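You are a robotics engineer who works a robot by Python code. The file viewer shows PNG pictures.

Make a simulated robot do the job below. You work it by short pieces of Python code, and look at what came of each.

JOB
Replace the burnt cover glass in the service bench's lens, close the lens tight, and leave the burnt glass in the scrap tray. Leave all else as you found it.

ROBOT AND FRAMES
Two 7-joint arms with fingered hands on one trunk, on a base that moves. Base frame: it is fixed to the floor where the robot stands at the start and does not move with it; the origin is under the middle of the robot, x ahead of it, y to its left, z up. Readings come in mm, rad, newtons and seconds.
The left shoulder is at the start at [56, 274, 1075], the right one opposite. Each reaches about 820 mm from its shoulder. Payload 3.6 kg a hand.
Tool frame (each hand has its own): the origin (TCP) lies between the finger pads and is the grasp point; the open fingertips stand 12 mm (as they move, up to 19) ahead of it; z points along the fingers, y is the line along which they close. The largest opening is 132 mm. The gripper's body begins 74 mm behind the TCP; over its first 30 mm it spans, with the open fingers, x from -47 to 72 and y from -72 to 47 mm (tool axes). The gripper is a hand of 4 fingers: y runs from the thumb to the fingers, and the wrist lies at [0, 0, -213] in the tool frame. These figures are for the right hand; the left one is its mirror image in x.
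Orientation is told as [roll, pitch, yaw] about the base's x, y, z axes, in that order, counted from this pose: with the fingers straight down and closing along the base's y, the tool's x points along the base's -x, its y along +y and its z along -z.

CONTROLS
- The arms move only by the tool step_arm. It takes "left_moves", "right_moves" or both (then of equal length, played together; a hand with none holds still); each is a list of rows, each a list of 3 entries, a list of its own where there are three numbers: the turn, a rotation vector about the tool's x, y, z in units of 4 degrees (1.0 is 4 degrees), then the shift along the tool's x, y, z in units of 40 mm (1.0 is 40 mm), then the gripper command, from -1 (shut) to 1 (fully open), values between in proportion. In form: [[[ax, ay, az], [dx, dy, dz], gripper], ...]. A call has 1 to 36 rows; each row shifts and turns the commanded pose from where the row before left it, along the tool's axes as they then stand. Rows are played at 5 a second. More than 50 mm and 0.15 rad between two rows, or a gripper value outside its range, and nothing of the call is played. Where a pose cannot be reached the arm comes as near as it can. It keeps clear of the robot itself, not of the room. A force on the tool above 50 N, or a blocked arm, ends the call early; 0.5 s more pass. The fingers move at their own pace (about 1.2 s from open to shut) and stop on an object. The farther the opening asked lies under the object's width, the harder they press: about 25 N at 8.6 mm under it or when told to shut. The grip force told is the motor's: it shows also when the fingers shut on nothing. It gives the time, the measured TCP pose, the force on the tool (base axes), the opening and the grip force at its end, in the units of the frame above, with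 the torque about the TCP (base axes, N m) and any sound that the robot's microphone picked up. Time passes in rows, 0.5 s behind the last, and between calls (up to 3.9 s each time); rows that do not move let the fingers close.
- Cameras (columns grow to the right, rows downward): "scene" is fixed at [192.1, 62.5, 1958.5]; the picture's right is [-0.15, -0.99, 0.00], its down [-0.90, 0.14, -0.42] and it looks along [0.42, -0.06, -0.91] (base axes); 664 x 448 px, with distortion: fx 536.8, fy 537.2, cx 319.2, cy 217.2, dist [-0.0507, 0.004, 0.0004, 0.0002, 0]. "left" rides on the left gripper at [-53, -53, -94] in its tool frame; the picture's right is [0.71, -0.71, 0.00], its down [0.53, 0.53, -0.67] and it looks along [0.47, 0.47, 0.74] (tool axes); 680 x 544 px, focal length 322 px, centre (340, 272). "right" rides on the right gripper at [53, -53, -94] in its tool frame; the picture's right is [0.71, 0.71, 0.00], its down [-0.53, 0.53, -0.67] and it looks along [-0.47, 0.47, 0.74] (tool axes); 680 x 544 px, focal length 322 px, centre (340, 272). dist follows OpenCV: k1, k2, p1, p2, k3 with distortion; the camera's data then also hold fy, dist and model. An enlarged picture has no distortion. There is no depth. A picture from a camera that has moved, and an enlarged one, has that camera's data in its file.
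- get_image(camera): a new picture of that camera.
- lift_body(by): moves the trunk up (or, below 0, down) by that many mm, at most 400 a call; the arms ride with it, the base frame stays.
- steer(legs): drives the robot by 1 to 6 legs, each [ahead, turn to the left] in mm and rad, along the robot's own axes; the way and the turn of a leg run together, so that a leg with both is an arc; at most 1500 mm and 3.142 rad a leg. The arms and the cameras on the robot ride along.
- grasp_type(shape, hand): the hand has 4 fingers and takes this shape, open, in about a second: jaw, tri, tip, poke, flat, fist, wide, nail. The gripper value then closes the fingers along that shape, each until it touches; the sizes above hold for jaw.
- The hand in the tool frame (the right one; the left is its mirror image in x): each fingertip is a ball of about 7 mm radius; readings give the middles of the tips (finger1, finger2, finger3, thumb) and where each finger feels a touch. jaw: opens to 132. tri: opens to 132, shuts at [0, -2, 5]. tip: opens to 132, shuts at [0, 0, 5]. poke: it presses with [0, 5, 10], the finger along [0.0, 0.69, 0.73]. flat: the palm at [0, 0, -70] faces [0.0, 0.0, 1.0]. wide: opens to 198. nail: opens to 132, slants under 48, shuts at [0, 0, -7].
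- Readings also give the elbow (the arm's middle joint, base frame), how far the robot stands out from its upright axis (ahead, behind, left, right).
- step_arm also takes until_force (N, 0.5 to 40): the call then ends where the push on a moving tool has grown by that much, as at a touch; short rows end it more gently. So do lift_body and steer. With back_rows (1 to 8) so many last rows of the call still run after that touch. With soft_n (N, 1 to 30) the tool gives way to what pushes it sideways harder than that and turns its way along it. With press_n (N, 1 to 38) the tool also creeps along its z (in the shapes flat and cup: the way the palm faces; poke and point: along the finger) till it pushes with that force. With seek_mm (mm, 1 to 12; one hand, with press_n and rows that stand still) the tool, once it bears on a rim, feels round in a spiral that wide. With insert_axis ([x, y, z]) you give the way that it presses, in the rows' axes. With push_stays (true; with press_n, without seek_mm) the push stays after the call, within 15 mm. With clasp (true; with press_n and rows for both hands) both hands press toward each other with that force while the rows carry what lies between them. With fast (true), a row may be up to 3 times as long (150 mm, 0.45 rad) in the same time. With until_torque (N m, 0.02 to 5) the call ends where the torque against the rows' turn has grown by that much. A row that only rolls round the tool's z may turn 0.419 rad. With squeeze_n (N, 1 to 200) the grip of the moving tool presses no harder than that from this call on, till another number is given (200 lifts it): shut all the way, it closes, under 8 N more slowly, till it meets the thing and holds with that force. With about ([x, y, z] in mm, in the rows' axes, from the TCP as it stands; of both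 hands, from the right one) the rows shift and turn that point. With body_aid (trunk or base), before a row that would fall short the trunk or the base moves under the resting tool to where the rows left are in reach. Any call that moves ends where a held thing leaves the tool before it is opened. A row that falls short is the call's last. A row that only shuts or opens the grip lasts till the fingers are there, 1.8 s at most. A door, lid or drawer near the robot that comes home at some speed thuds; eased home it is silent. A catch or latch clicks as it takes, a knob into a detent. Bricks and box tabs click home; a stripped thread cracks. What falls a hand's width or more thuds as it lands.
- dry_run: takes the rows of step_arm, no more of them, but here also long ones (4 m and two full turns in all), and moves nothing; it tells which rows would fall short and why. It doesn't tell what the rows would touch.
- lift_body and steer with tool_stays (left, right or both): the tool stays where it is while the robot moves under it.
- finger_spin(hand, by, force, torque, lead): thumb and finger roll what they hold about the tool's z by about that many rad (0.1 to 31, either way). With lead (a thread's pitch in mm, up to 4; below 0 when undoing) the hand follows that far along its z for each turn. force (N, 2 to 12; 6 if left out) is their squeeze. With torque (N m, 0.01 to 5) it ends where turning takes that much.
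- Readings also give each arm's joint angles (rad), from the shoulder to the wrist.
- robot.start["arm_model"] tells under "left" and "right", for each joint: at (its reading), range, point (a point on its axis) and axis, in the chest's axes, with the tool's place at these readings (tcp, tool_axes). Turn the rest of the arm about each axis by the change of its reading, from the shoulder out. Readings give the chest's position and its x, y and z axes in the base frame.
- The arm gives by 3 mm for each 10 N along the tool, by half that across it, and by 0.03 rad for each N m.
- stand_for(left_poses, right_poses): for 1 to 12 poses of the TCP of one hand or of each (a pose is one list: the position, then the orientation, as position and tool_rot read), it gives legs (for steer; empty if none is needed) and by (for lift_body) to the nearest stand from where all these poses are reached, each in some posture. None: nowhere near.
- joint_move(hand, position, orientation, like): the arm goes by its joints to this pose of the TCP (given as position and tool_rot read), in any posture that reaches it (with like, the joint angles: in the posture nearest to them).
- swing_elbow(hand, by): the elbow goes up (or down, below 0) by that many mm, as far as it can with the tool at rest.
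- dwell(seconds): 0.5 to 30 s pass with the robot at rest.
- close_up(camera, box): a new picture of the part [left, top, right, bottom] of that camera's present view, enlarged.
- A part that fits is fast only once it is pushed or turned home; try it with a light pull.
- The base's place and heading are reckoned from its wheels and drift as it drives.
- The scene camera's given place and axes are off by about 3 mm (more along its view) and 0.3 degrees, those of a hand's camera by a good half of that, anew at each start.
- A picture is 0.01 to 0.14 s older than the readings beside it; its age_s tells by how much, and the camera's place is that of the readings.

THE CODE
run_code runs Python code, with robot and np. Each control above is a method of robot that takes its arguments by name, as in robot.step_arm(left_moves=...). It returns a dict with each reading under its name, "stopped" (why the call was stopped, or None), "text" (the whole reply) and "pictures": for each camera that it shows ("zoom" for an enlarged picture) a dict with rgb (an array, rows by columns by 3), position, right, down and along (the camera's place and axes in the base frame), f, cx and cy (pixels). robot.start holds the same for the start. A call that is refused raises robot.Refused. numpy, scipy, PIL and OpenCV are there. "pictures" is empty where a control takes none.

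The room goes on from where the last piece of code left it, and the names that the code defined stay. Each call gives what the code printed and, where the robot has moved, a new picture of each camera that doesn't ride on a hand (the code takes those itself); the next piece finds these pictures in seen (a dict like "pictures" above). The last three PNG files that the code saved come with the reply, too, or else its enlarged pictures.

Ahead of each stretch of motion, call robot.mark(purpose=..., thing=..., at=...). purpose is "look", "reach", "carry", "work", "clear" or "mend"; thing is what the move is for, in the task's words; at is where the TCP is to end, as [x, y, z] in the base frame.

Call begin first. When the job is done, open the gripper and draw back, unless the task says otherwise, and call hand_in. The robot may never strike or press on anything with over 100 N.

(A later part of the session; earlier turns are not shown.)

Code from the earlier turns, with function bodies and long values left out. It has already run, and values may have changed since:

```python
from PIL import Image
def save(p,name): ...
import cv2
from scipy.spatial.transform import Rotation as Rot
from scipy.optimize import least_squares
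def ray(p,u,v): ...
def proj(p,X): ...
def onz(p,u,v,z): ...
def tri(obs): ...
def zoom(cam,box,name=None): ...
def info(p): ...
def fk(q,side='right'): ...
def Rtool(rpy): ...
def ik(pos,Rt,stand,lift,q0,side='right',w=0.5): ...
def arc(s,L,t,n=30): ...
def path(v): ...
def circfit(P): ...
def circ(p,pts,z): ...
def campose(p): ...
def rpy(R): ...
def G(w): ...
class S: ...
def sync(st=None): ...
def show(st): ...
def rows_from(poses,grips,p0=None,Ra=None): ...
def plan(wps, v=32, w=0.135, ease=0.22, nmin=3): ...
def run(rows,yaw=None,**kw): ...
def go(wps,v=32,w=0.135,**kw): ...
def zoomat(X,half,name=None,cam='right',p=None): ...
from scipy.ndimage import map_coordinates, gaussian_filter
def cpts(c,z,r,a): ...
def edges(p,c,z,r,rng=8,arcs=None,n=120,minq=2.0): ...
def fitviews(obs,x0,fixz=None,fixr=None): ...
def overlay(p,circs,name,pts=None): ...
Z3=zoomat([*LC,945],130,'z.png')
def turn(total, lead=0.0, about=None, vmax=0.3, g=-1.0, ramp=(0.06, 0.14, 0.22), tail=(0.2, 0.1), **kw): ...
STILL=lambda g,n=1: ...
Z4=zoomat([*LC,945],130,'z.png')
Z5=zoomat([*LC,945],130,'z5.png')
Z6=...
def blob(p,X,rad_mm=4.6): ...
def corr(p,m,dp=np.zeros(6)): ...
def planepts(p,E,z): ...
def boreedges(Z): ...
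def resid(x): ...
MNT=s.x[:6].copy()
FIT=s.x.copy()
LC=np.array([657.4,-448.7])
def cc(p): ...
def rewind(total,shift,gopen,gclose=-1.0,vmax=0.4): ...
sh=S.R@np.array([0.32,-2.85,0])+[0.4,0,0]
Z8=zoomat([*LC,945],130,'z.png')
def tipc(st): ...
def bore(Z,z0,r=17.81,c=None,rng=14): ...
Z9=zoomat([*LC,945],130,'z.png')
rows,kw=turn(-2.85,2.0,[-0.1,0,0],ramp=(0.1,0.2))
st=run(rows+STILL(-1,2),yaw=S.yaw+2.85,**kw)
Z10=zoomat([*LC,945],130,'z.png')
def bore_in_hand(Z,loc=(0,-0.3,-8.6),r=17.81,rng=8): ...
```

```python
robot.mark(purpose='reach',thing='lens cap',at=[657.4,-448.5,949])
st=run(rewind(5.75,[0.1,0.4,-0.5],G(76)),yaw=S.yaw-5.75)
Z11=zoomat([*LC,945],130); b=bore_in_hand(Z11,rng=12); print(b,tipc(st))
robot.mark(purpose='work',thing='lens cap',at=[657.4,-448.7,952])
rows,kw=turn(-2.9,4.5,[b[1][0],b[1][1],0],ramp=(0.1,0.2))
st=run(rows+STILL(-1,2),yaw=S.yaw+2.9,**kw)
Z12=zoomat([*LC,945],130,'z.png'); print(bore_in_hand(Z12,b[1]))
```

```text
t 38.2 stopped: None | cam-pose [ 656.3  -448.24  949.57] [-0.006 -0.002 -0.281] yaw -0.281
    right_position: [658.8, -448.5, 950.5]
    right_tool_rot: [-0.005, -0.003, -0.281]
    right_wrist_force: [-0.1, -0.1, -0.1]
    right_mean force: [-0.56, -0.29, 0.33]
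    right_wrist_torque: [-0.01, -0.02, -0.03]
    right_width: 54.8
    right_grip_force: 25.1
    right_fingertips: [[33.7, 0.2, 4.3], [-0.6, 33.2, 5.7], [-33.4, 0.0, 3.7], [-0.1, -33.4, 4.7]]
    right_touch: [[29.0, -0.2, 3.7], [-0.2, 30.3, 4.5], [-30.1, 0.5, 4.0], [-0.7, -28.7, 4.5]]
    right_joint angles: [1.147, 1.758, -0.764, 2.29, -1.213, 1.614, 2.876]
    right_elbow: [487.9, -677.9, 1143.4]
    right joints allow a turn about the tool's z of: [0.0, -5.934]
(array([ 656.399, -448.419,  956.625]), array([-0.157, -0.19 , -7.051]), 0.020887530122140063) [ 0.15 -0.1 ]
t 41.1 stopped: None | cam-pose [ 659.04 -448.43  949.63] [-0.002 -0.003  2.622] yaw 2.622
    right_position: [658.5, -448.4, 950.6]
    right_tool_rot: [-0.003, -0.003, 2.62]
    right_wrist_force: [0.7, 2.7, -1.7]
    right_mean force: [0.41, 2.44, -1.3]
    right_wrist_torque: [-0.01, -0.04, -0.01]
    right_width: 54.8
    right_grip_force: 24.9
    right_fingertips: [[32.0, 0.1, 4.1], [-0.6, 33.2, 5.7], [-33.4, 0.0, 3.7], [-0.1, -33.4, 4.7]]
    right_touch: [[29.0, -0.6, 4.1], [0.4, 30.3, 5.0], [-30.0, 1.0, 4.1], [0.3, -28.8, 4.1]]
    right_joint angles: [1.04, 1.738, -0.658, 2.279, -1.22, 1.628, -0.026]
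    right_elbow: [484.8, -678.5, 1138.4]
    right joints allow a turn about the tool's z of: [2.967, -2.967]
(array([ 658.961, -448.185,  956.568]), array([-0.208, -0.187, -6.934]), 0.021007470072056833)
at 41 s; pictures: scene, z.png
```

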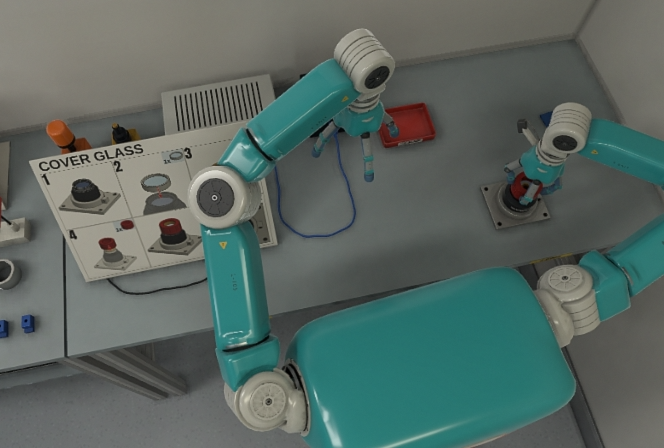

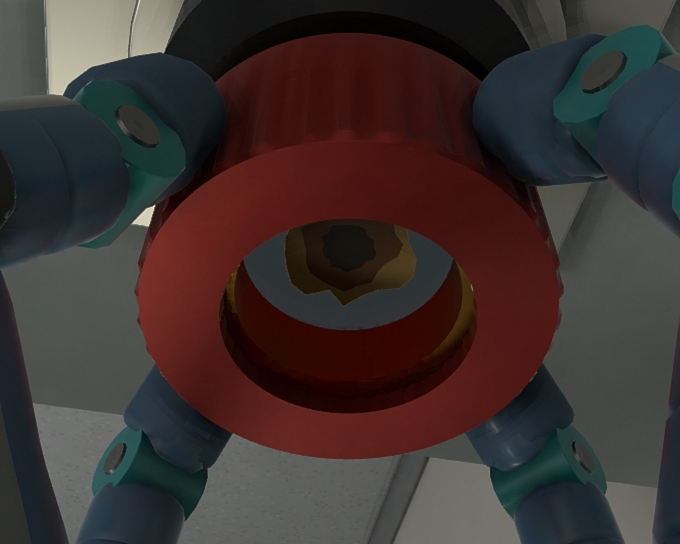

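```python
robot.mark(purpose='carry',thing='lens cap',at=[657.4,-448.7,964])
rows=[[[0,0,0],[0,0,-d/40],-1.0] for d in (1,1.5,2,2.5,3,3)]
st=run(rows,until_force=5)
R13=S.pic; save(R13,'r.png'); Z13=zoomat([*LC,945],130,'z.png')
```

```text
t 42.4 stopped: stopped in row 4 (right hand): the force on the tool changed by as much as was asked; the commanded pose now lies on the row's line, as far along as the tool got | cam-pose [ 659.05 -448.44  949.48] [-0.001 -0.003  2.619] yaw 2.619
    right_position: [658.5, -448.4, 950.4]
    right_tool_rot: [-0.002, -0.003, 2.619]
    right_wrist_force: [0.6, 2.0, 1.1]
    right_wrist_torque: [0.04, 0.01, -0.03]
    right_width: 55.0
    right_grip_force: 24.8
    right_fingertips: [[32.0, 0.1, 4.1], [-0.6, 33.2, 5.7], [-33.4, 0.0, 3.7], [-0.1, -33.4, 4.7]]
    right_touch: [[28.6, -0.4, 3.9], [0.0, 29.7, 4.4], [-30.4, 0.0, 3.7], [0.2, -29.1, 3.5]]
    right_joint angles: [1.038, 1.738, -0.656, 2.279, -1.222, 1.628, -0.023]
    right_elbow: [484.8, -678.5, 1138.4]
    right joints allow a turn about the tool's z of: [2.967, -2.967]
    stopped in row 4 (right hand): the force on the tool changed by as much as was asked; the commanded pose now lies on the row's line, as far along as the tool got
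at 42 s; pictures: scene, r.png, z.png
```

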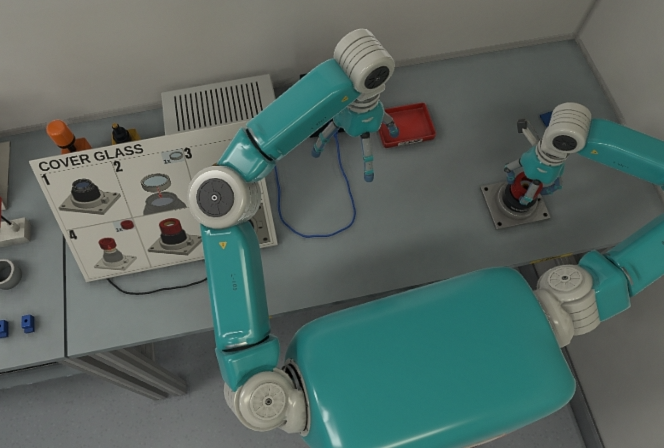

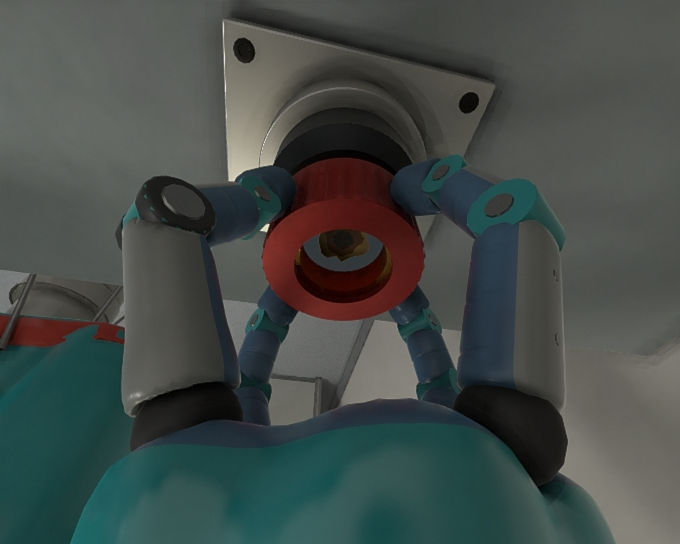

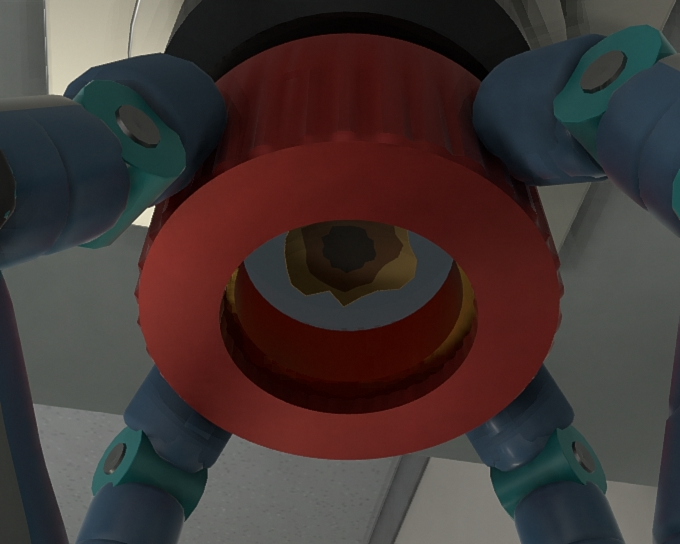

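```python
def ringbottom(Z,b):
    p=cc(Z); im=gaussian_filter(np.asarray(Z['rgb'],float),(0.8,0.8,0)); d=im[...,2]-im[...,0]
    u0,v0=proj(p,b[0])[0]; pts=[]
    for u in range(int(u0-70),int(u0+71),4):
        col=d[int(v0-50):int(v0+60),u]; g=np.gradient(col); 
        idx=np.where((col[:-1]>-8)&(col[1:]<=-8))[0]
        if len(idx): i=idx[-1]; pts.append((u,int(v0-50)+i+(col[i]+8)/(col[i]-col[i+1])))
    E=np.array(pts)
    f=lambda x:np.linalg.norm(planepts(p,E,x[0])[:,:2]-b[0][:2],axis=1)-17.8
    s=least_squares(f,[b[0][2]-12],loss='soft_l1',f_scale=.1); return b[0][2]-s.x[0],np.median(np.abs(s.fun))
for n,Z,t,l in [('3',Z3,0,(.3,-2.85,-7.8)),('4',Z4,1.9,(.3,-2.85,-7.8)),('5',Z5,3.8,(.3,-2.85,-7.8)),('6',Z6,5.75,(.3,-2.85,-7.8)),('8',Z8,5.75,(0,-.3,-8.6)),('9',Z9,8.65,(0,-.3,-8.6)),('10',Z10,11.5,(0,-.3,-8.6)),('11',Z11,11.5,(-.2,-.2,-7)),('12',Z12,14.4,(-.2,-.2,-7)),('13',Z13,14.4,(-.2,-.2,-7))]:
    b=bore_in_hand(Z,l); print(n,t,b[1],np.round(ringbottom(Z,b),2))
```

```text
3 0 [ 0.581 -3.09  -8.317] [17.02  0.07]
4 1.9 [ 0.544 -3.178 -8.187] [17.42  0.08]
5 3.8 [ 0.632 -3.22  -8.341] [17.54  0.06]
6 5.75 [ 0.452 -3.087 -8.099] [17.98  0.08]
8 5.75 [ 0.029 -0.342 -8.587] [17.95  0.08]
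9 8.65 [-0.046 -0.479 -8.447] [18.35  0.08]
10 11.5 [ 0.152 -0.112 -8.319] [18.86  0.08]
11 11.5 [-0.158 -0.193 -7.055] [18.89  0.07]
12 14.4 [-0.203 -0.19  -6.941] [19.33  0.09]
13 14.4 [-0.221 -0.138 -7.081] [19.34  0.08]
at 42 s; pictures: none, as the robot has not moved
```

```python
def pullturn(total,pre,ab,ramp=(0.1,0.2)):
    rows,kw=turn(-total,1.0,ab,ramp=ramp,vmax=0.36)
    for i,k in enumerate((.3,.4,.3)): rows[i][1][2]-=pre*k/40
    return run(rows+STILL(-1,2),yaw=S.yaw+total,**kw)
robot.mark(purpose='work',thing='lens cap',at=[657.4,-448.7,952])
st=pullturn(2.85,2.0,[-0.2,-0.2,0])
Z14=zoomat([*LC,945],130,'z.png'); b=bore_in_hand(Z14,(-.2,-.2,-7)); print(b,ringbottom(Z14,b))
```

```text
t 45.0 stopped: None | cam-pose [ 657.94 -448.27  951.25] [-0.007  0.002 -0.814] yaw 5.469
    right_position: [658.7, -447.2, 951.2]
    right_tool_rot: [-0.005, 0.002, -0.814]
    right_wrist_force: [-2.7, 0.5, -5.3]
    right_mean force: [-2.29, 1.6, -5.19]
    right_wrist_torque: [0.03, -0.01, -0.07]
    right_width: 54.8
    right_grip_force: 24.7
    right_fingertips: [[33.9, -0.6, 4.3], [-0.6, 33.2, 5.7], [-33.4, 0.0, 3.7], [-0.1, -33.4, 4.7]]
    right_touch: [[29.4, -0.6, 4.7], [0.2, 30.3, 5.3], [-29.6, -0.2, 4.1], [0.2, -28.8, 3.6]]
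    right_joint angles: [0.876, 1.67, -0.454, 2.271, -1.244, 1.709, -2.845]
    right_elbow: [494.7, -680.8, 1118.1]
    right joints allow a turn about the tool's z of: [5.76, -0.175]
(array([ 657.806, -448.367,  958.056]), array([ 0.032, -0.211, -6.809]), 0.01762853404298781) (np.float64(19.824322358576637), np.float64(0.07775049726079963))
at 45 s; pictures: scene, z.png
```

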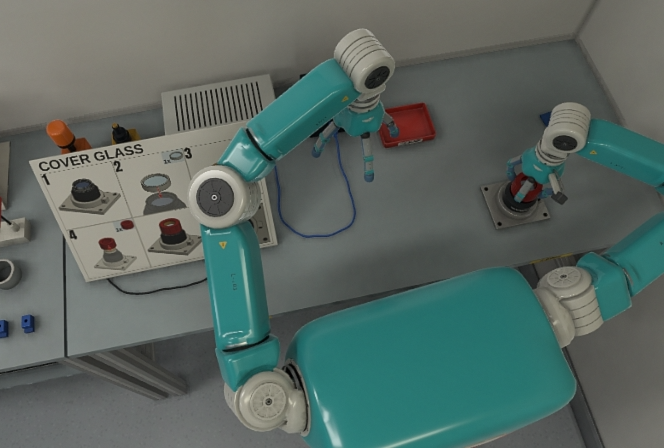

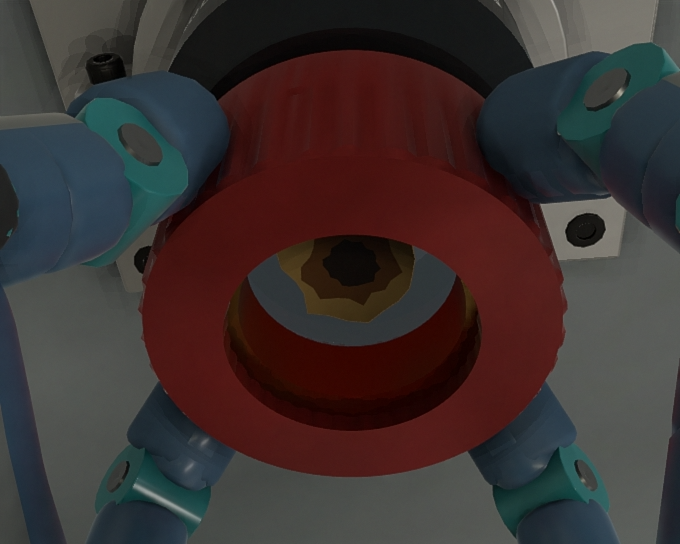

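```python
TURNED=17.25
def regrip(total,shift,l=(0,0,-7.8)):
    robot.mark(purpose='reach',thing='lens cap',at=(S.pos+shift).round(1).tolist())
    st=run(rewind(total,shift,G(76)),yaw=S.yaw-total)
    Z=zoomat([*LC,945],130); b=bore_in_hand(Z,l,rng=12); print(b,tipc(st),ringbottom(Z,b)); return b
b=regrip(5.72,[-0.2,0.2,-2.2])
robot.mark(purpose='work',thing='lens cap',at=[657.4,-448.7,952])
for pre,a in ((2.2,2.87),(0,2.85)):
    st=pullturn(a,pre,[b[1][0],b[1][1],0]); TURNED+=a
    Z=zoomat([*LC,945],130,'z.png'); bb=bore_in_hand(Z,b[1]); rb=ringbottom(Z,bb); print(TURNED,bb,rb,'expected',17.02+TURNED/2/np.pi)
    if rb[0]>17.02+TURNED/2/np.pi+0.6 or st['stopped']: break
```

```text
t 51.9 stopped: None | cam-pose [ 657.62 -448.05  950.46] [-0.002 -0.002 -0.249] yaw -0.249
    right_position: [659.1, -446.8, 950.6]
    right_tool_rot: [0.0, -0.004, -0.251]
    right_wrist_force: [-0.2, 0.0, -0.4]
    right_mean force: [-0.33, 0.01, -0.29]
    right_wrist_torque: [-0.02, 0.04, 0.05]
    right_width: 54.7
    right_grip_force: 25.0
    right_fingertips: [[33.9, -0.6, 4.3], [0.4, 33.3, 3.7], [-33.4, 0.0, 3.7], [-0.1, -32.6, 5.4]]
    right_touch: [[29.4, 0.0, 3.8], [0.2, 30.4, 3.8], [-28.8, 0.4, 4.1], [-0.4, -29.0, 4.7]]
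    right_joint angles: [1.082, 1.747, -0.712, 2.288, -1.225, 1.613, 2.845]
    right_elbow: [483.0, -680.9, 1142.6]
    right joints allow a turn about the tool's z of: [0.175, -5.934]
(array([ 657.356, -448.112,  958.453]), array([ 0.226, -0.142, -7.994]), 0.030366850528782408) [0.25 0.35] (np.float64(19.785629124276284), np.float64(0.06754605724395368))
t 54.7 stopped: None | cam-pose [ 657.83 -447.52  954.68] [0.001 0.001 2.616] yaw 2.617
    right_position: [658.7, -448.9, 955.0]
    right_tool_rot: [0.0, 0.001, 2.617]
    right_wrist_force: [0.1, -0.5, -0.2]
    right_mean force: [-0.19, 0.13, -0.2]
    right_wrist_torque: [0.03, -0.02, -0.03]
    right_width: 54.7
    right_grip_force: 24.8
    right_fingertips: [[33.9, -0.6, 4.3], [0.4, 33.3, 3.7], [-33.4, 0.0, 3.7], [-0.1, -32.6, 5.4]]
    right_touch: [[28.9, 0.1, 4.1], [0.2, 30.2, 4.1], [-28.2, -0.6, 4.0], [0.6, -29.4, 5.4]]
    right_joint angles: [0.981, 1.719, -0.59, 2.279, -1.23, 1.648, -0.012]
    right_elbow: [485.7, -680.2, 1135.3]
    right joints allow a turn about the tool's z of: [2.967, -2.967]
20.12 (array([ 658.197, -447.484,  962.856]), array([ 0.311, -0.21 , -8.172]), 0.024617696750752316) (np.float64(23.741670041380758), np.float64(0.08530836576018075)) expected 20.222197455008935
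at 55 s; pictures: scene, z.png
```

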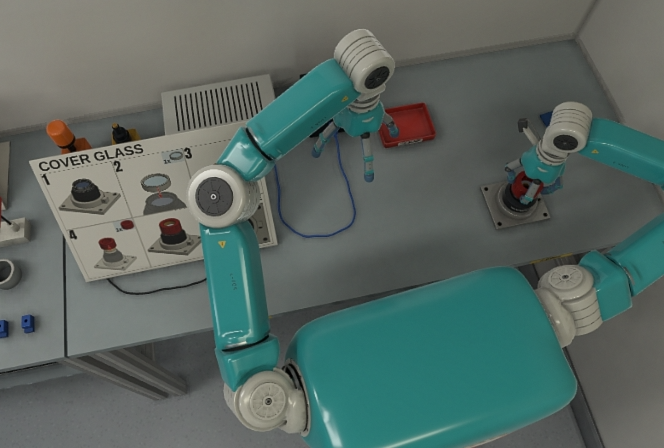

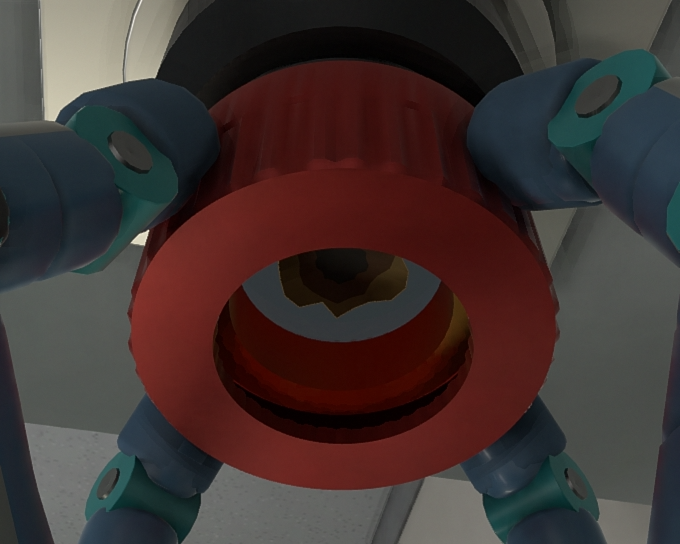

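```python
CAPSPOT=np.array([690.,-300.])
robot.mark(purpose='carry',thing='lens cap',at=[*CAPSPOT,881])
p0=S.pos.copy()
st=go([(p0[0],p0[1],p0[2]+36,S.yaw,-1)],v=8)
R15=S.pic; save(R15,'r.png'); Z15=zoomat([*LC,950],130,'z.png')
```

```text
7 rows
t 56.5 stopped: None | cam-pose [ 657.38 -447.78  988.44] [-0.001 -0.002  2.617] yaw 2.617
    right_position: [657.7, -446.8, 989.5]
    right_tool_rot: [0.0, -0.001, 2.617]
    right_wrist_force: [0.3, -1.1, 0.1]
    right_wrist_torque: [0.01, 0.05, 0.0]
    right_width: 54.6
    right_grip_force: 24.8
    right_fingertips: [[33.9, -0.6, 4.3], [0.4, 33.3, 3.7], [-33.4, 0.0, 3.7], [0.1, -31.7, 4.3]]
    right_touch: [[29.1, -0.9, 4.5], [1.0, 29.8, 3.7], [-29.1, 0.2, 4.0], [-0.3, -29.4, 4.0]]
    right_joint angles: [1.061, 1.707, -0.548, 2.232, -1.155, 1.749, -0.003]
    right_elbow: [489.8, -673.6, 1142.9]
    right joints allow a turn about the tool's z of: [2.967, -2.967]
at 56 s; pictures: scene, r.png, z.png
```

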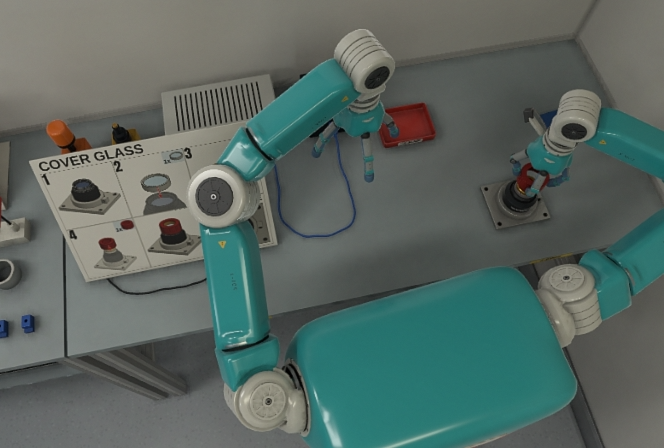

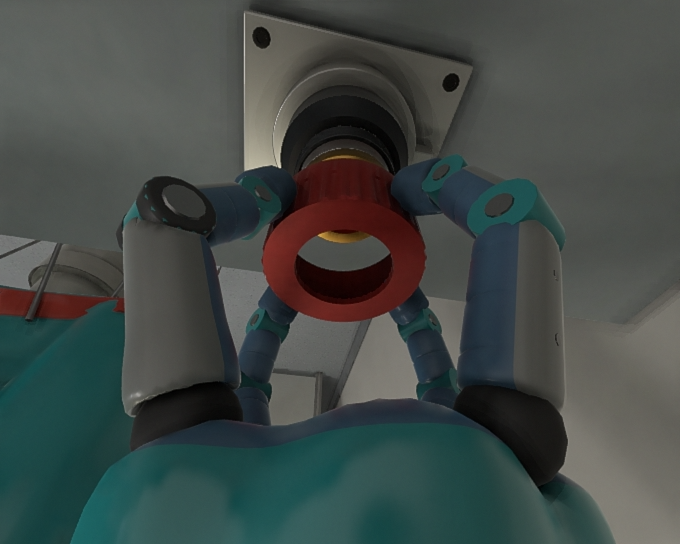

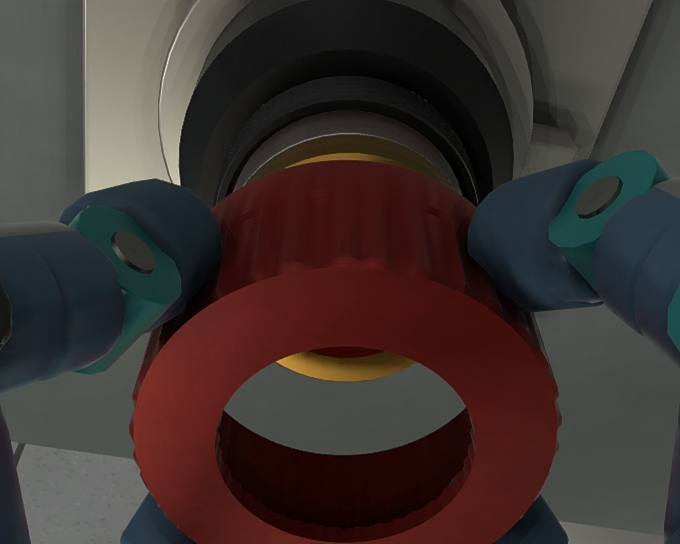

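```python
Y=S.yaw
st=go([(668,-395,992,Y,-1),(686,-318,955,Y,-1),(*CAPSPOT,893,Y,-1)],v=30)
R16=S.pic; save(R16,'r.png')
def down(d,step=2.0,g=None,f=3,**kw):
    g=S.g if g is None else g; n=int(np.ceil(d/step))
    return run([[[0,0,0],[0,0,d/n/40],g]]*n,until_force=f,**kw)
st=down(24,3,f=3)
R17=S.pic; save(R17,'r2.png')
```

```text
9 rows
t 58.6 stopped: None | cam-pose [ 690.17 -300.21  894.19] [ 0.001 -0.001  2.617] yaw 2.617
    right_position: [691.0, -300.9, 895.2]
    right_tool_rot: [0.0, 0.001, 2.617]
    right_wrist_force: [-0.3, -0.2, -0.4]
    right_wrist_torque: [0.02, -0.03, -0.01]
    right_width: 54.6
    right_grip_force: 25.2
    right_fingertips: [[33.9, -0.6, 4.3], [0.4, 33.3, 3.7], [-33.4, 0.0, 3.7], [0.1, -31.7, 4.3]]
    right_touch: [[29.0, 0.2, 3.9], [-0.4, 29.5, 4.5], [-29.0, 0.5, 4.2], [1.1, -28.9, 4.4]]
    right_joint angles: [1.297, 1.138, -0.942, 2.189, -1.473, 1.71, 0.421]
    right_elbow: [630.0, -581.2, 1067.0]
    right joints allow a turn about the tool's z of: [2.618, -3.316]
t 60.4 stopped: stopped in row 7 (right hand): the force on the tool changed by as much as was asked; the commanded pose now lies on the row's line, as far along as the tool got | cam-pose [ 689.7  -298.89  880.28] [0.    0.    2.616] yaw 2.616
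    right_position: [690.3, -300.7, 881.8]
    right_tool_rot: [0.0, 0.001, 2.617]
    right_wrist_force: [-0.2, 0.9, 0.9]
    right_wrist_torque: [0.0, -0.06, 0.01]
    right_width: 54.7
    right_grip_force: 25.3
    right_fingertips: [[33.9, -0.6, 4.3], [0.4, 33.3, 3.7], [-33.4, 0.0, 3.7], [0.1, -31.7, 4.3]]
    right_touch: [[29.1, -0.2, 4.0], [-0.4, 28.9, 3.7], [-29.3, -0.4, 3.6], [-0.8, -29.5, 4.4]]
    right_joint angles: [1.272, 1.131, -0.958, 2.194, -1.51, 1.693, 0.419]
    right_elbow: [629.8, -582.8, 1059.7]
    right joints allow a turn about the tool's z of: [2.618, -3.316]
    stopped in row 7 (right hand): the force on the tool changed by as much as was asked; the commanded pose now lies on the row's line, as far along as the tool got
at 60 s; pictures: scene, r.png, r2.png
```

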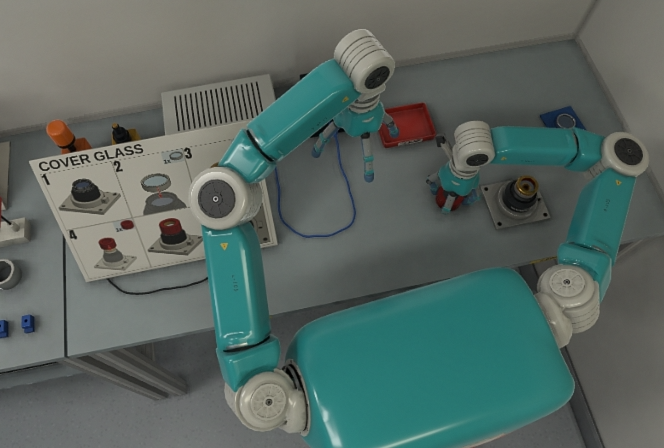

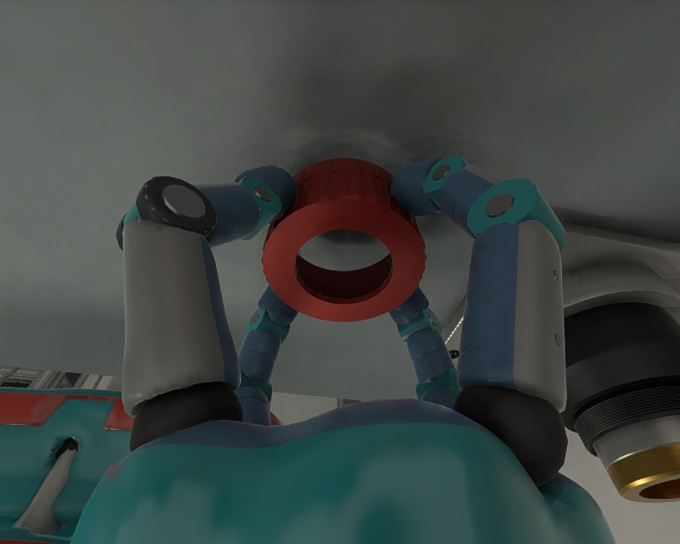

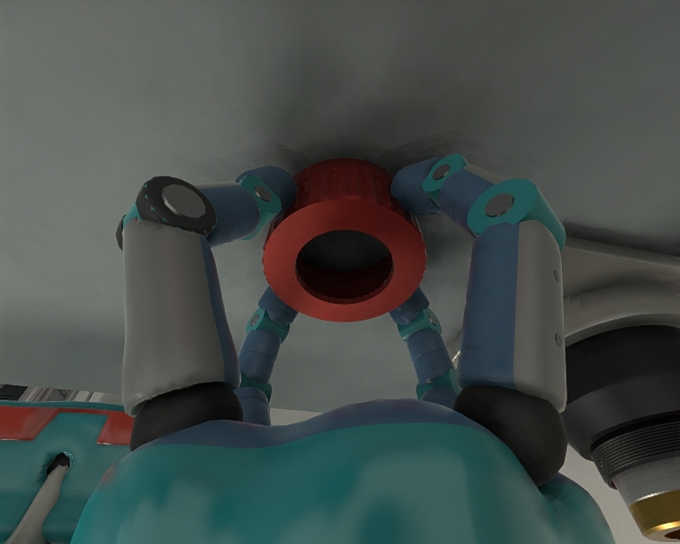

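```python
CAPSET=(S.pos.copy(),S.R.copy())
Z17=zoom('right',[530,424,680,544],'z.png')
ZS=zoom('scene',[480,160,560,220],'zs.png')
big=dict(R16); k=4; x0,y0=540,390
big['rgb']=np.array(Image.fromarray(R16['rgb']).crop((x0,y0,680,520)).resize((140*k,130*k),Image.BICUBIC)); big['f']=R16['f']*k; big['cx']=(R16['cx']-x0)*k; big['cy']=(R16['cy']-y0)*k
overlay(cc(big),[(LC,950,22),(LC,942,22.5),(LC,932,22.5)],'z2.png')
```

```text
at 60 s; pictures: z.png, zs.png, z2.png
```

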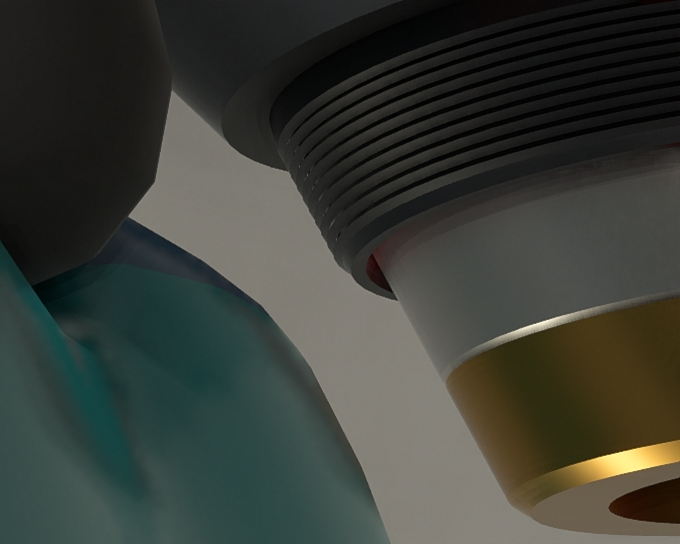

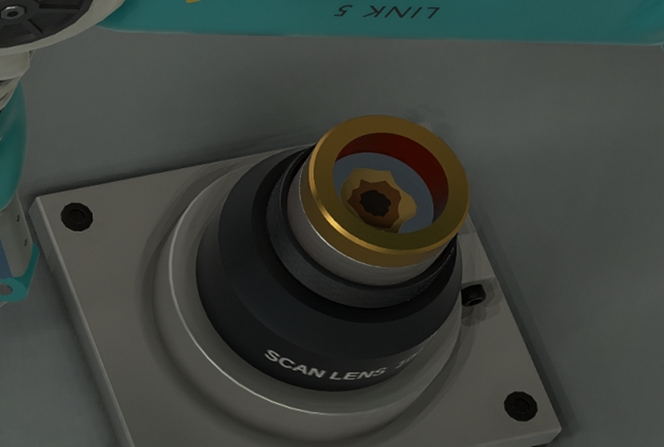

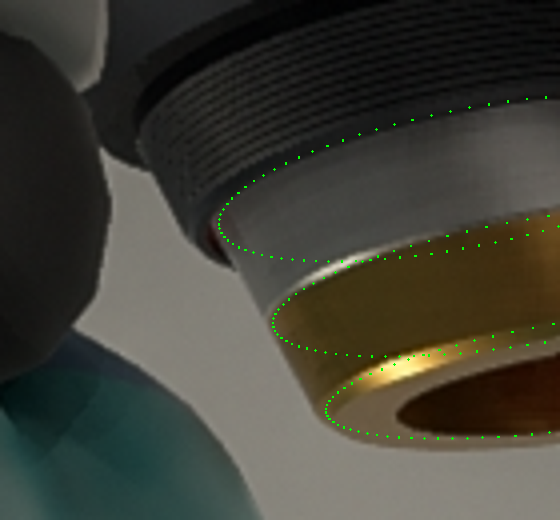

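```python
robot.mark(purpose='clear',thing='lens cap',at=[690,-301,912])
p0=S.pos.copy(); Y=S.yaw
st=run([[[0,0,0],[0,0,0],G(76)]])
Z18=zoomat([*p0[:2],880],130); CAPB=bore_in_hand(Z18,(0.3,-.2,-8.2)); print('cap on bench',CAPB)
robot.mark(purpose='reach',thing='brass ring',at=[*LC,952])
st=go([(p0[0],p0[1]-1,912,Y,G(76)),(682,-345,970,Y,G(74)),(662,-430,986,Y,G(70)),(*LC,975,Y,G(68))],v=30)
R19=S.pic; save(R19,'r.png'); Z19=zoomat([*LC,945],100,'z.png')
```

```text
t 61.7 stopped: None | cam-pose [ 689.28 -301.34  880.  ] [ 0.001 -0.001  2.618] yaw 2.618
    right_position: [689.5, -300.5, 879.9]
    right_tool_rot: [0.0, -0.001, 2.617]
    right_wrist_force: [-0.6, 0.5, 0.4]
    right_mean force: [0.1, 0.14, 0.71]
    right_wrist_torque: [0.02, 0.02, 0.01]
    right_width: 75.3
    right_grip_force: 0.0
    right_fingertips: [[44.8, -0.4, 5.0], [-0.2, 44.3, 5.0], [-43.7, 0.3, 5.3], [0.3, -44.0, 5.4]]
    right_joint angles: [1.271, 1.131, -0.958, 2.194, -1.51, 1.691, 0.419]
    right_elbow: [629.8, -582.8, 1059.7]
    right joints allow a turn about the tool's z of: [2.618, -3.316]
cap on bench (array([ 689.748, -301.354,  888.544]), array([ 0.4  , -0.215, -8.545]), 0.0150959286719754)
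10 rows
t 64.1 stopped: None | cam-pose [ 657.99 -446.36  975.16] [-0.001 -0.     2.616] yaw 2.616
    right_position: [657.1, -447.2, 975.2]
    right_tool_rot: [0.0, -0.001, 2.617]
    right_wrist_force: [-0.2, -0.2, 1.0]
    right_wrist_torque: [0.04, -0.03, 0.0]
    right_width: 68.3
    right_grip_force: 0.1
    right_fingertips: [[41.4, -0.3, 5.2], [0.6, 40.4, 4.9], [-41.0, -0.1, 5.0], [-0.2, -40.9, 5.0]]
    right_joint angles: [1.187, 1.752, -0.717, 2.25, -1.152, 1.686, -0.026]
    right_elbow: [484.9, -679.3, 1143.6]
    right joints allow a turn about the tool's z of: [2.967, -2.967]
at 64 s; pictures: scene, r.png, z.png
```

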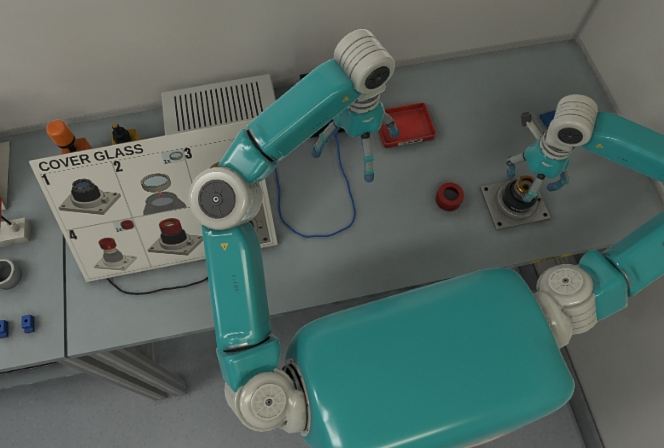

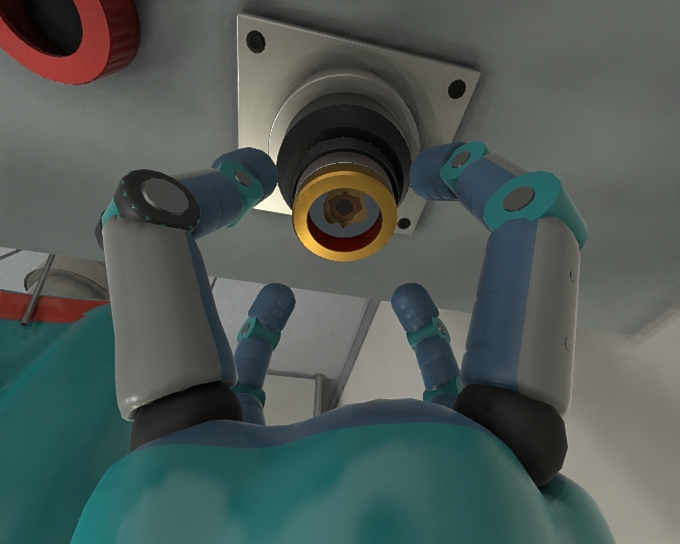

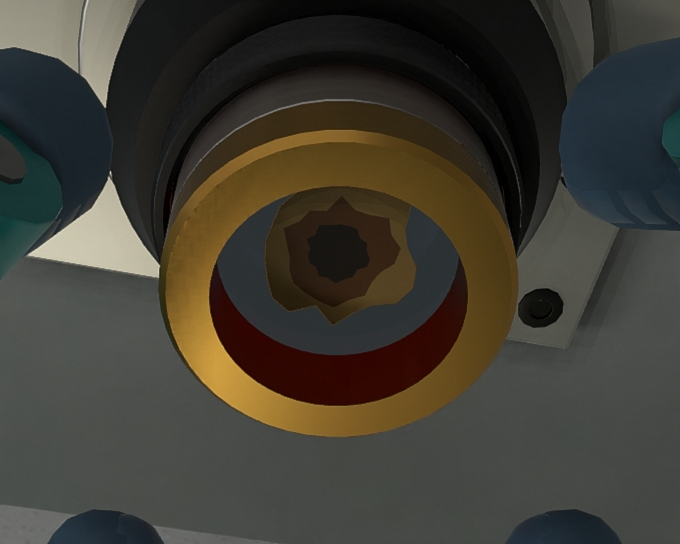

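```python
c=FIT[6:8]; zp,ang,a_,b_=FIT[11:15]; Rz=np.array([[np.cos(ang),-np.sin(ang)],[np.sin(ang),np.cos(ang)]])
SCR={n:np.r_[c+Rz@(np.array(s_)*[a_,b_]),zp] for n,s_ in {'FR':(1,-1),'FL':(1,1),'NL':(-1,1),'NR':(-1,-1)}.items()}
def screws(names=None,dbg=None):
    out=[];tiles=[]
    for n,X in SCR.items():
        if names and n not in names: continue
        u,v=proj(cc(S.pic),X)[0]
        if not(14<u<666 and 14<v<530): continue
        Z=zoomat(X,60,p=cc(S.pic)); p=cc(Z)
        E=edges(p,X[:2],X[2],4.6,16,n=48,minq=1.5)
        if len(E)<30: continue
        x,e=fitviews([(p,E)],[*X,4.6],fixz=X[2]); E=edges(p,x[:2],X[2],x[3],4,n=48,minq=1.5); x,e=fitviews([(p,E)],x,fixz=X[2])
        ok=len(E)>36 and e<0.12 and 4.2<x[3]<5.3
        print(' screw',n,(x[:3]-X).round(2),round(x[3],2),round(e,3),len(E),ok)
        if ok: out.append((Z,proj(p,x[:3])[0],X))
    return out
def locate(names=None):
    ob=screws(names)
    def f(d): return np.r_[np.concatenate([(proj(corr(Z,MNT,d),X)[0]-uv)/Z['f']*321.6/0.25 for Z,uv,X in ob]),d/[1,1,1,.0012,.0012,.0012]]
    s=least_squares(f,np.zeros(6),x_scale=[1,1,1,.002,.002,.002]); print(' dp',s.x,'res',s.fun[:2*len(ob)].round(1),'TCP',S.pos+s.x[:3]); return s.x
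D19=locate()
p=corr(Z19,MNT,D19)
def fitcirc(p,z,r,c=None,rng=10,fix='z',arcs=None,minq=1.0):
    c=LC if c is None else c
    E=edges(p,c,z,r,rng,arcs=arcs,minq=minq); kw={'fixz':z} if fix=='z' else {'fixr':r} if fix=='r' else {}
    x,e=fitviews([(p,E)],[*c,z,r],**kw); E=edges(p,x[:2],x[2],x[3],3,arcs=arcs,minq=minq); x,e=fitviews([(p,E)],x,**kw); return x,round(e,3),E
bore_pts=[(209,297),(228,238),(280,197),(340,186),(405,199),(452,243),(468,297),(452,350),(400,393),(340,405),(278,393),(225,350)]
for z in (949,950,951,952): print(z,circ(p,bore_pts,z))
def axisfit(p,pts,c=None):
    c=LC if c is None else c; E=np.array(pts,float)
    s=least_squares(lambda x:np.linalg.norm(planepts(p,E,x[0])[:,:2]-c,axis=1)-x[1],[945,20]); return s.x,np.abs(s.fun).max()
print('bore top',axisfit(p,bore_pts))
print('bore bottom',axisfit(p,[(217,262),(240,308),(285,343),(340,355),(395,343),(438,308),(460,262)]))
print('ring outer top',axisfit(p,[(340,130),(250,153),(180,220),(159,295),(430,152),(498,217),(518,295)]))
print('cell top',axisfit(p,[(340,100),(270,113),(210,158),(410,113),(468,156)]))
```

```text
screw FR [0.62 1.5  0.  ] 4.85 0.043 35 False
 screw FL [0.04 0.51 0.  ] 3.99 0.109 23 False
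 screw NR [0.35 1.72 0.  ] 5.0 0.056 48 True
 dp [-0.002 -1.409  0.558 -0.     0.     0.   ] res [0.3 0.1] TCP [ 657.992 -447.774  975.715]
949 (array([ 656.309, -448.755]), np.float64(16.886651247536797), np.float64(0.09657103744265522))
950 (array([ 656.938, -448.573]), np.float64(16.746803960124875), np.float64(0.0957712816217511))
951 (array([ 657.567, -448.39 ]), np.float64(16.60695667266872), np.float64(0.09497152580078579))
952 (array([ 658.196, -448.208]), np.float64(16.467109385229058), np.float64(0.09417176997987298))
bore top (array([950.742,  16.651]), np.float64(0.30955929980589403))
bore bottom (array([938.629,  16.657]), np.float64(0.2214871978840165))
ring outer top (array([950.038,  22.965]), np.float64(0.3583882672742469))
cell top (array([938.35 ,  21.826]), np.float64(0.09066601725531953))
at 64 s; pictures: 110_zoom.png, 111_zoom.png, 112_zoom.png
```

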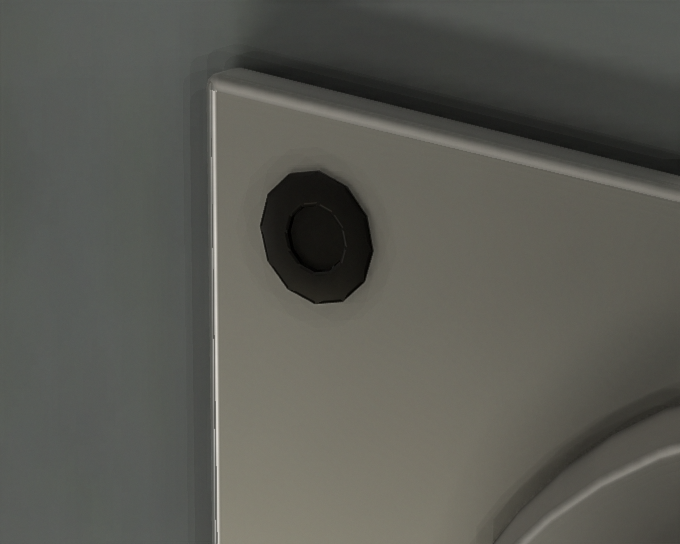

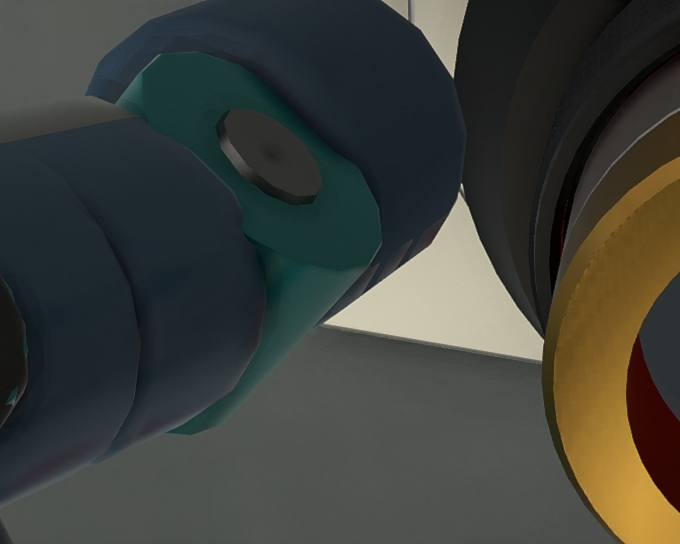

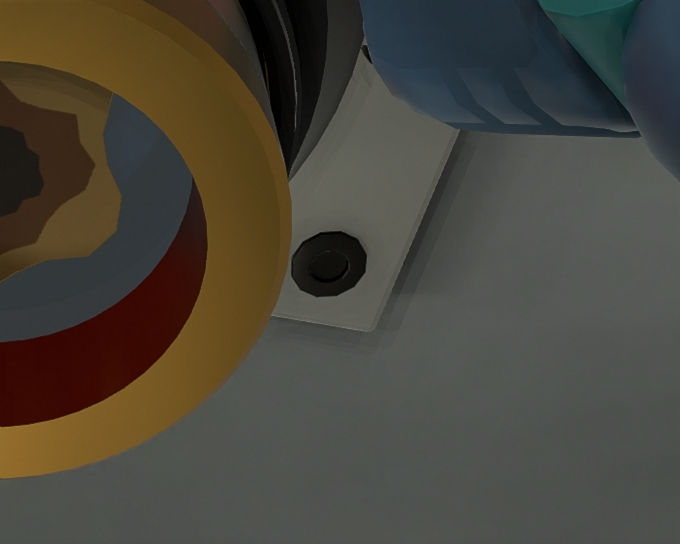

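```python
def screws(names=None):
    out=[]
    for n,X in SCR.items():
        if names and n not in names: continue
        u,v=proj(cc(S.pic),X)[0]
        if not(12<u<668 and 12<v<532): continue
        Z=zoomat(X,60,p=cc(S.pic)); p=cc(Z); im=gaussian_filter(np.asarray(Z['rgb'],float).mean(2),1)
        ring=proj(p,cpts(X[:2],X[2],8.5,np.linspace(0,6.28,40))); mask=np.zeros(im.shape,np.uint8); cv2.fillPoly(mask,[ring.astype(np.int32)],1)
        vals=im[mask>0]; th=(np.percentile(vals,15)*0.6+np.percentile(vals,75)*0.4)
        m=((im<th)&(mask>0)).astype(np.uint8); m=cv2.morphologyEx(m,cv2.MORPH_CLOSE,np.ones((7,7),np.uint8))
        cs=cv2.findContours(m,cv2.RETR_EXTERNAL,cv2.CHAIN_APPROX_NONE)[0]
        if not cs: continue
        E=max(cs,key=cv2.contourArea)[:,0,:].astype(float)
        if len(E)<40: continue
        c,r,sd=circfit(planepts(p,E,X[2])); ok=sd<0.16 and 4.5<r<5.3
        print(' screw',n,(c-X[:2]).round(2),round(r,2),round(sd,3),ok)
        if ok: out.append((Z,proj(p,np.r_[c,X[2]])[0],X))
    return out
def locate(names=None):
    ob=screws(names)
    if not ob: print(' none'); return np.zeros(6)
    def f(d): return np.r_[np.concatenate([(proj(corr(Z,MNT,d),X)[0]-uv)/Z['f']*321.6/0.25 for Z,uv,X in ob]),d/[1,1,1,.0012,.0012,.0012]]
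    s=least_squares(f,np.zeros(6),x_scale=[1,1,1,.002,.002,.002]); print(' dp',s.x,'res',s.fun[:2*len(ob)].round(1),'TCP',S.pos+s.x[:3]); return s.x
D19=locate()
p=corr(Z19,MNT,D19)
x,e,E=fitcirc(p,950.7,16.65,rng=10); print(x,e)
print('bore top',axisfit(p,E))
print('bore bottom',axisfit(p,[(217,262),(240,308),(285,343),(340,355),(395,343),(438,308),(460,262)]))
print('ring outer top',axisfit(p,[(340,130),(250,153),(180,220),(159,295),(430,152),(498,217),(518,295)]))
zr=axisfit(p,E)[0][0]
overlay(p,[(LC,zr,16.65),(LC,zr-1,23),(LC,zr-9,23),(LC,zr-18,23),(LC,zr-18,25.5)],'z.png')
```

```text
screw FR [0.68 1.65] 4.91 0.067 True
 screw FL [0.84 1.88] 4.89 0.062 True
 screw NL [2.15 1.33] 6.65 1.749 False
 screw NR [0.38 1.7 ] 4.91 0.096 True
 dp [-0.805 -1.832 -0.453 -0.    -0.     0.001] res [ 0.2 -0.1 -0.1  0.6  0.3 -0.5] TCP [ 657.189 -448.196  974.704]
[ 657.126 -448.683  950.7     16.44 ] 0.014
bore top (array([951.094,  16.385]), np.float64(0.1188092133654699))
bore bottom (array([939.126,  16.458]), np.float64(0.3671908871570402))
ring outer top (array([950.403,  22.708]), np.float64(0.2801722665248789))
at 64 s; pictures: z.png
```

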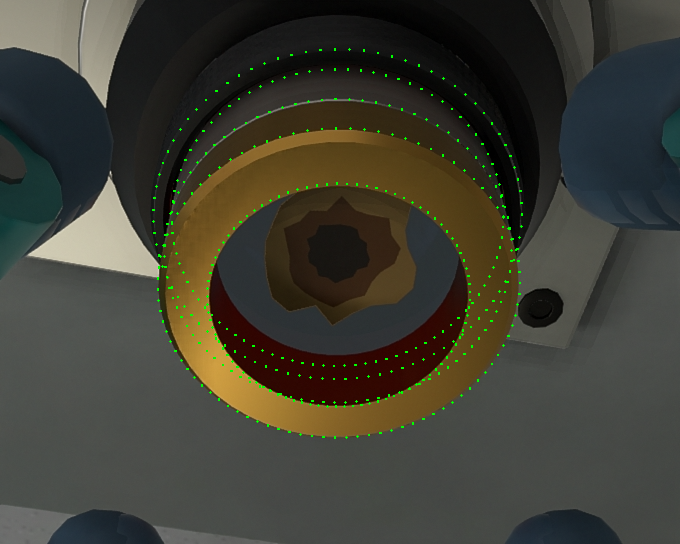

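```python
S.pos=S.pos+D19[:3]
rows,Q=plan([(*LC,951.6,S.yaw,G(60))],v=10)
st=run(rows+STILL(-1,2),squeeze_n=12); print(tipc(st))
D20=locate()
Z20=zoomat([*LC,945],110,'z.png'); p=corr(Z20,MNT,D20)
x,e,E=fitcirc(p,951.1,16.4,rng=12,fix='r'); print(x,e,'in tool',(x[:3]-S.pos-D20[:3])@S.R)
```

```text
t 66.9 stopped: None | cam-pose [ 656.85 -447.26  952.41] [ 0.001 -0.001  2.617] yaw 2.617
    right_position: [657.8, -448.0, 952.6]
    right_tool_rot: [0.0, -0.001, 2.617]
    right_wrist_force: [0.1, -0.6, -0.3]
    right_mean force: [0.23, -0.01, 0.09]
    right_wrist_torque: [0.0, 0.0, 0.01]
    right_width: 39.4
    right_grip_force: 12.2
    right_fingertips: [[27.1, 0.6, 5.3], [-0.2, 28.0, 5.1], [-26.5, 0.1, 5.1], [0.5, -25.2, 4.3]]
    right_touch: [[23.1, -0.9, 5.5], [1.0, 24.3, 4.8], [-21.8, 1.1, 5.6], [-0.8, -21.2, 5.5]]
    right_joint angles: [1.136, 1.756, -0.74, 2.279, -1.201, 1.625, -0.026]
    right_elbow: [483.0, -678.2, 1139.2]
    right joints allow a turn about the tool's z of: [2.967, -2.967]
[0.3 1.4]
 screw FR [-0.88  0.78] 4.93 0.07 True
 screw FL [-0.85  0.96] 4.91 0.068 True
 screw NL [-1.64  0.29] 6.54 1.358 False
 screw NR [-0.85  0.03] 4.5 0.69 False
 dp [ 0.804 -0.891 -0.268 -0.    -0.     0.   ] res [ 0.1 -0.2  0.1  0.1] TCP [ 657.656 -448.155  952.14 ]
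[ 656.528 -449.454  951.162   16.4  ] 0.023 in tool [-0.325  1.688  0.98 ]
at 67 s; pictures: scene, z.png
```

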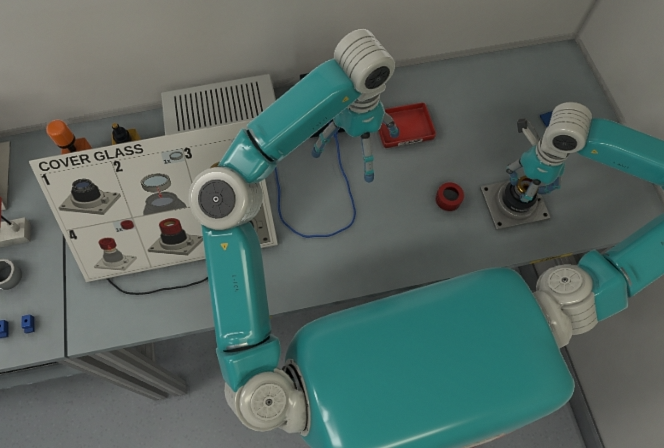

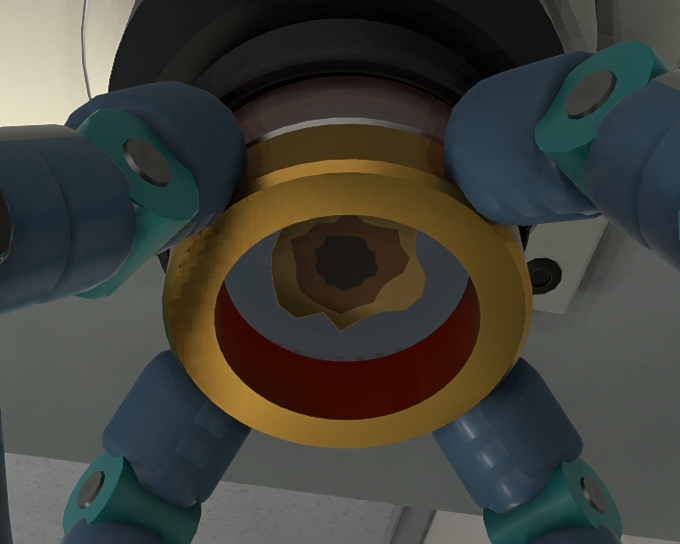

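```python
RINGSPOT=np.array([785.,-400.])
robot.mark(purpose='carry',thing='brass ring',at=[*RINGSPOT,874])
p0=S.pos.copy(); Y=S.yaw
st=go([(p0[0],p0[1],p0[2]+24,Y,-1)],v=7)
D21=locate()
R21=S.pic; save(R21,'r.png'); Z21=zoomat([*LC,955],110,'z.png')
def inhand(Z,loc,r,rng=8):
    tp,Rt=campose(Z); X=tp+Rt@np.array(loc); x,e,E=fitcirc(cc(Z),X[2],r,c=X[:2],rng=rng,fix='r'); return (x[:3]-tp)@Rt,e
print(inhand(Z21,(-.3,1.7,1),16.4))
```

```text
6 rows
t 68.4 stopped: None | cam-pose [ 658.28 -447.79  977.2 ] [-0.003  0.007  2.618] yaw 2.618
    right_position: [658.3, -447.5, 977.0]
    right_tool_rot: [-0.003, 0.004, 2.616]
    right_wrist_force: [-0.5, 0.5, -0.5]
    right_wrist_torque: [0.0, -0.02, 0.01]
    right_width: 39.1
    right_grip_force: 12.1
    right_fingertips: [[27.1, 0.6, 5.3], [-0.2, 28.0, 5.1], [-26.5, 0.1, 5.1], [0.5, -25.2, 4.3]]
    right_touch: [[22.7, -0.3, 4.7], [1.6, 24.1, 5.4], [-22.1, 1.3, 5.0], [-1.4, -20.7, 4.5]]
    right_joint angles: [1.183, 1.752, -0.705, 2.248, -1.154, 1.689, -0.024]
    right_elbow: [485.5, -675.5, 1141.7]
    right joints allow a turn about the tool's z of: [2.967, -2.967]
 screw FR [0.09 0.27] 4.91 0.067 True
 screw FL [-0.    0.65] 4.89 0.062 True
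 screw NL [-1.72 -1.02] 6.92 1.887 False
 screw NR [-0.55  0.47] 5.78 2.261 False
 dp [-0.131 -0.487 -0.626 -0.     0.    -0.   ] res [-0.2  0.1  0.2 -0.1] TCP [ 658.148 -448.279  976.574]
(array([-0.341,  1.729,  1.259]), 0.042)
at 68 s; pictures: scene, r.png, z.png
```

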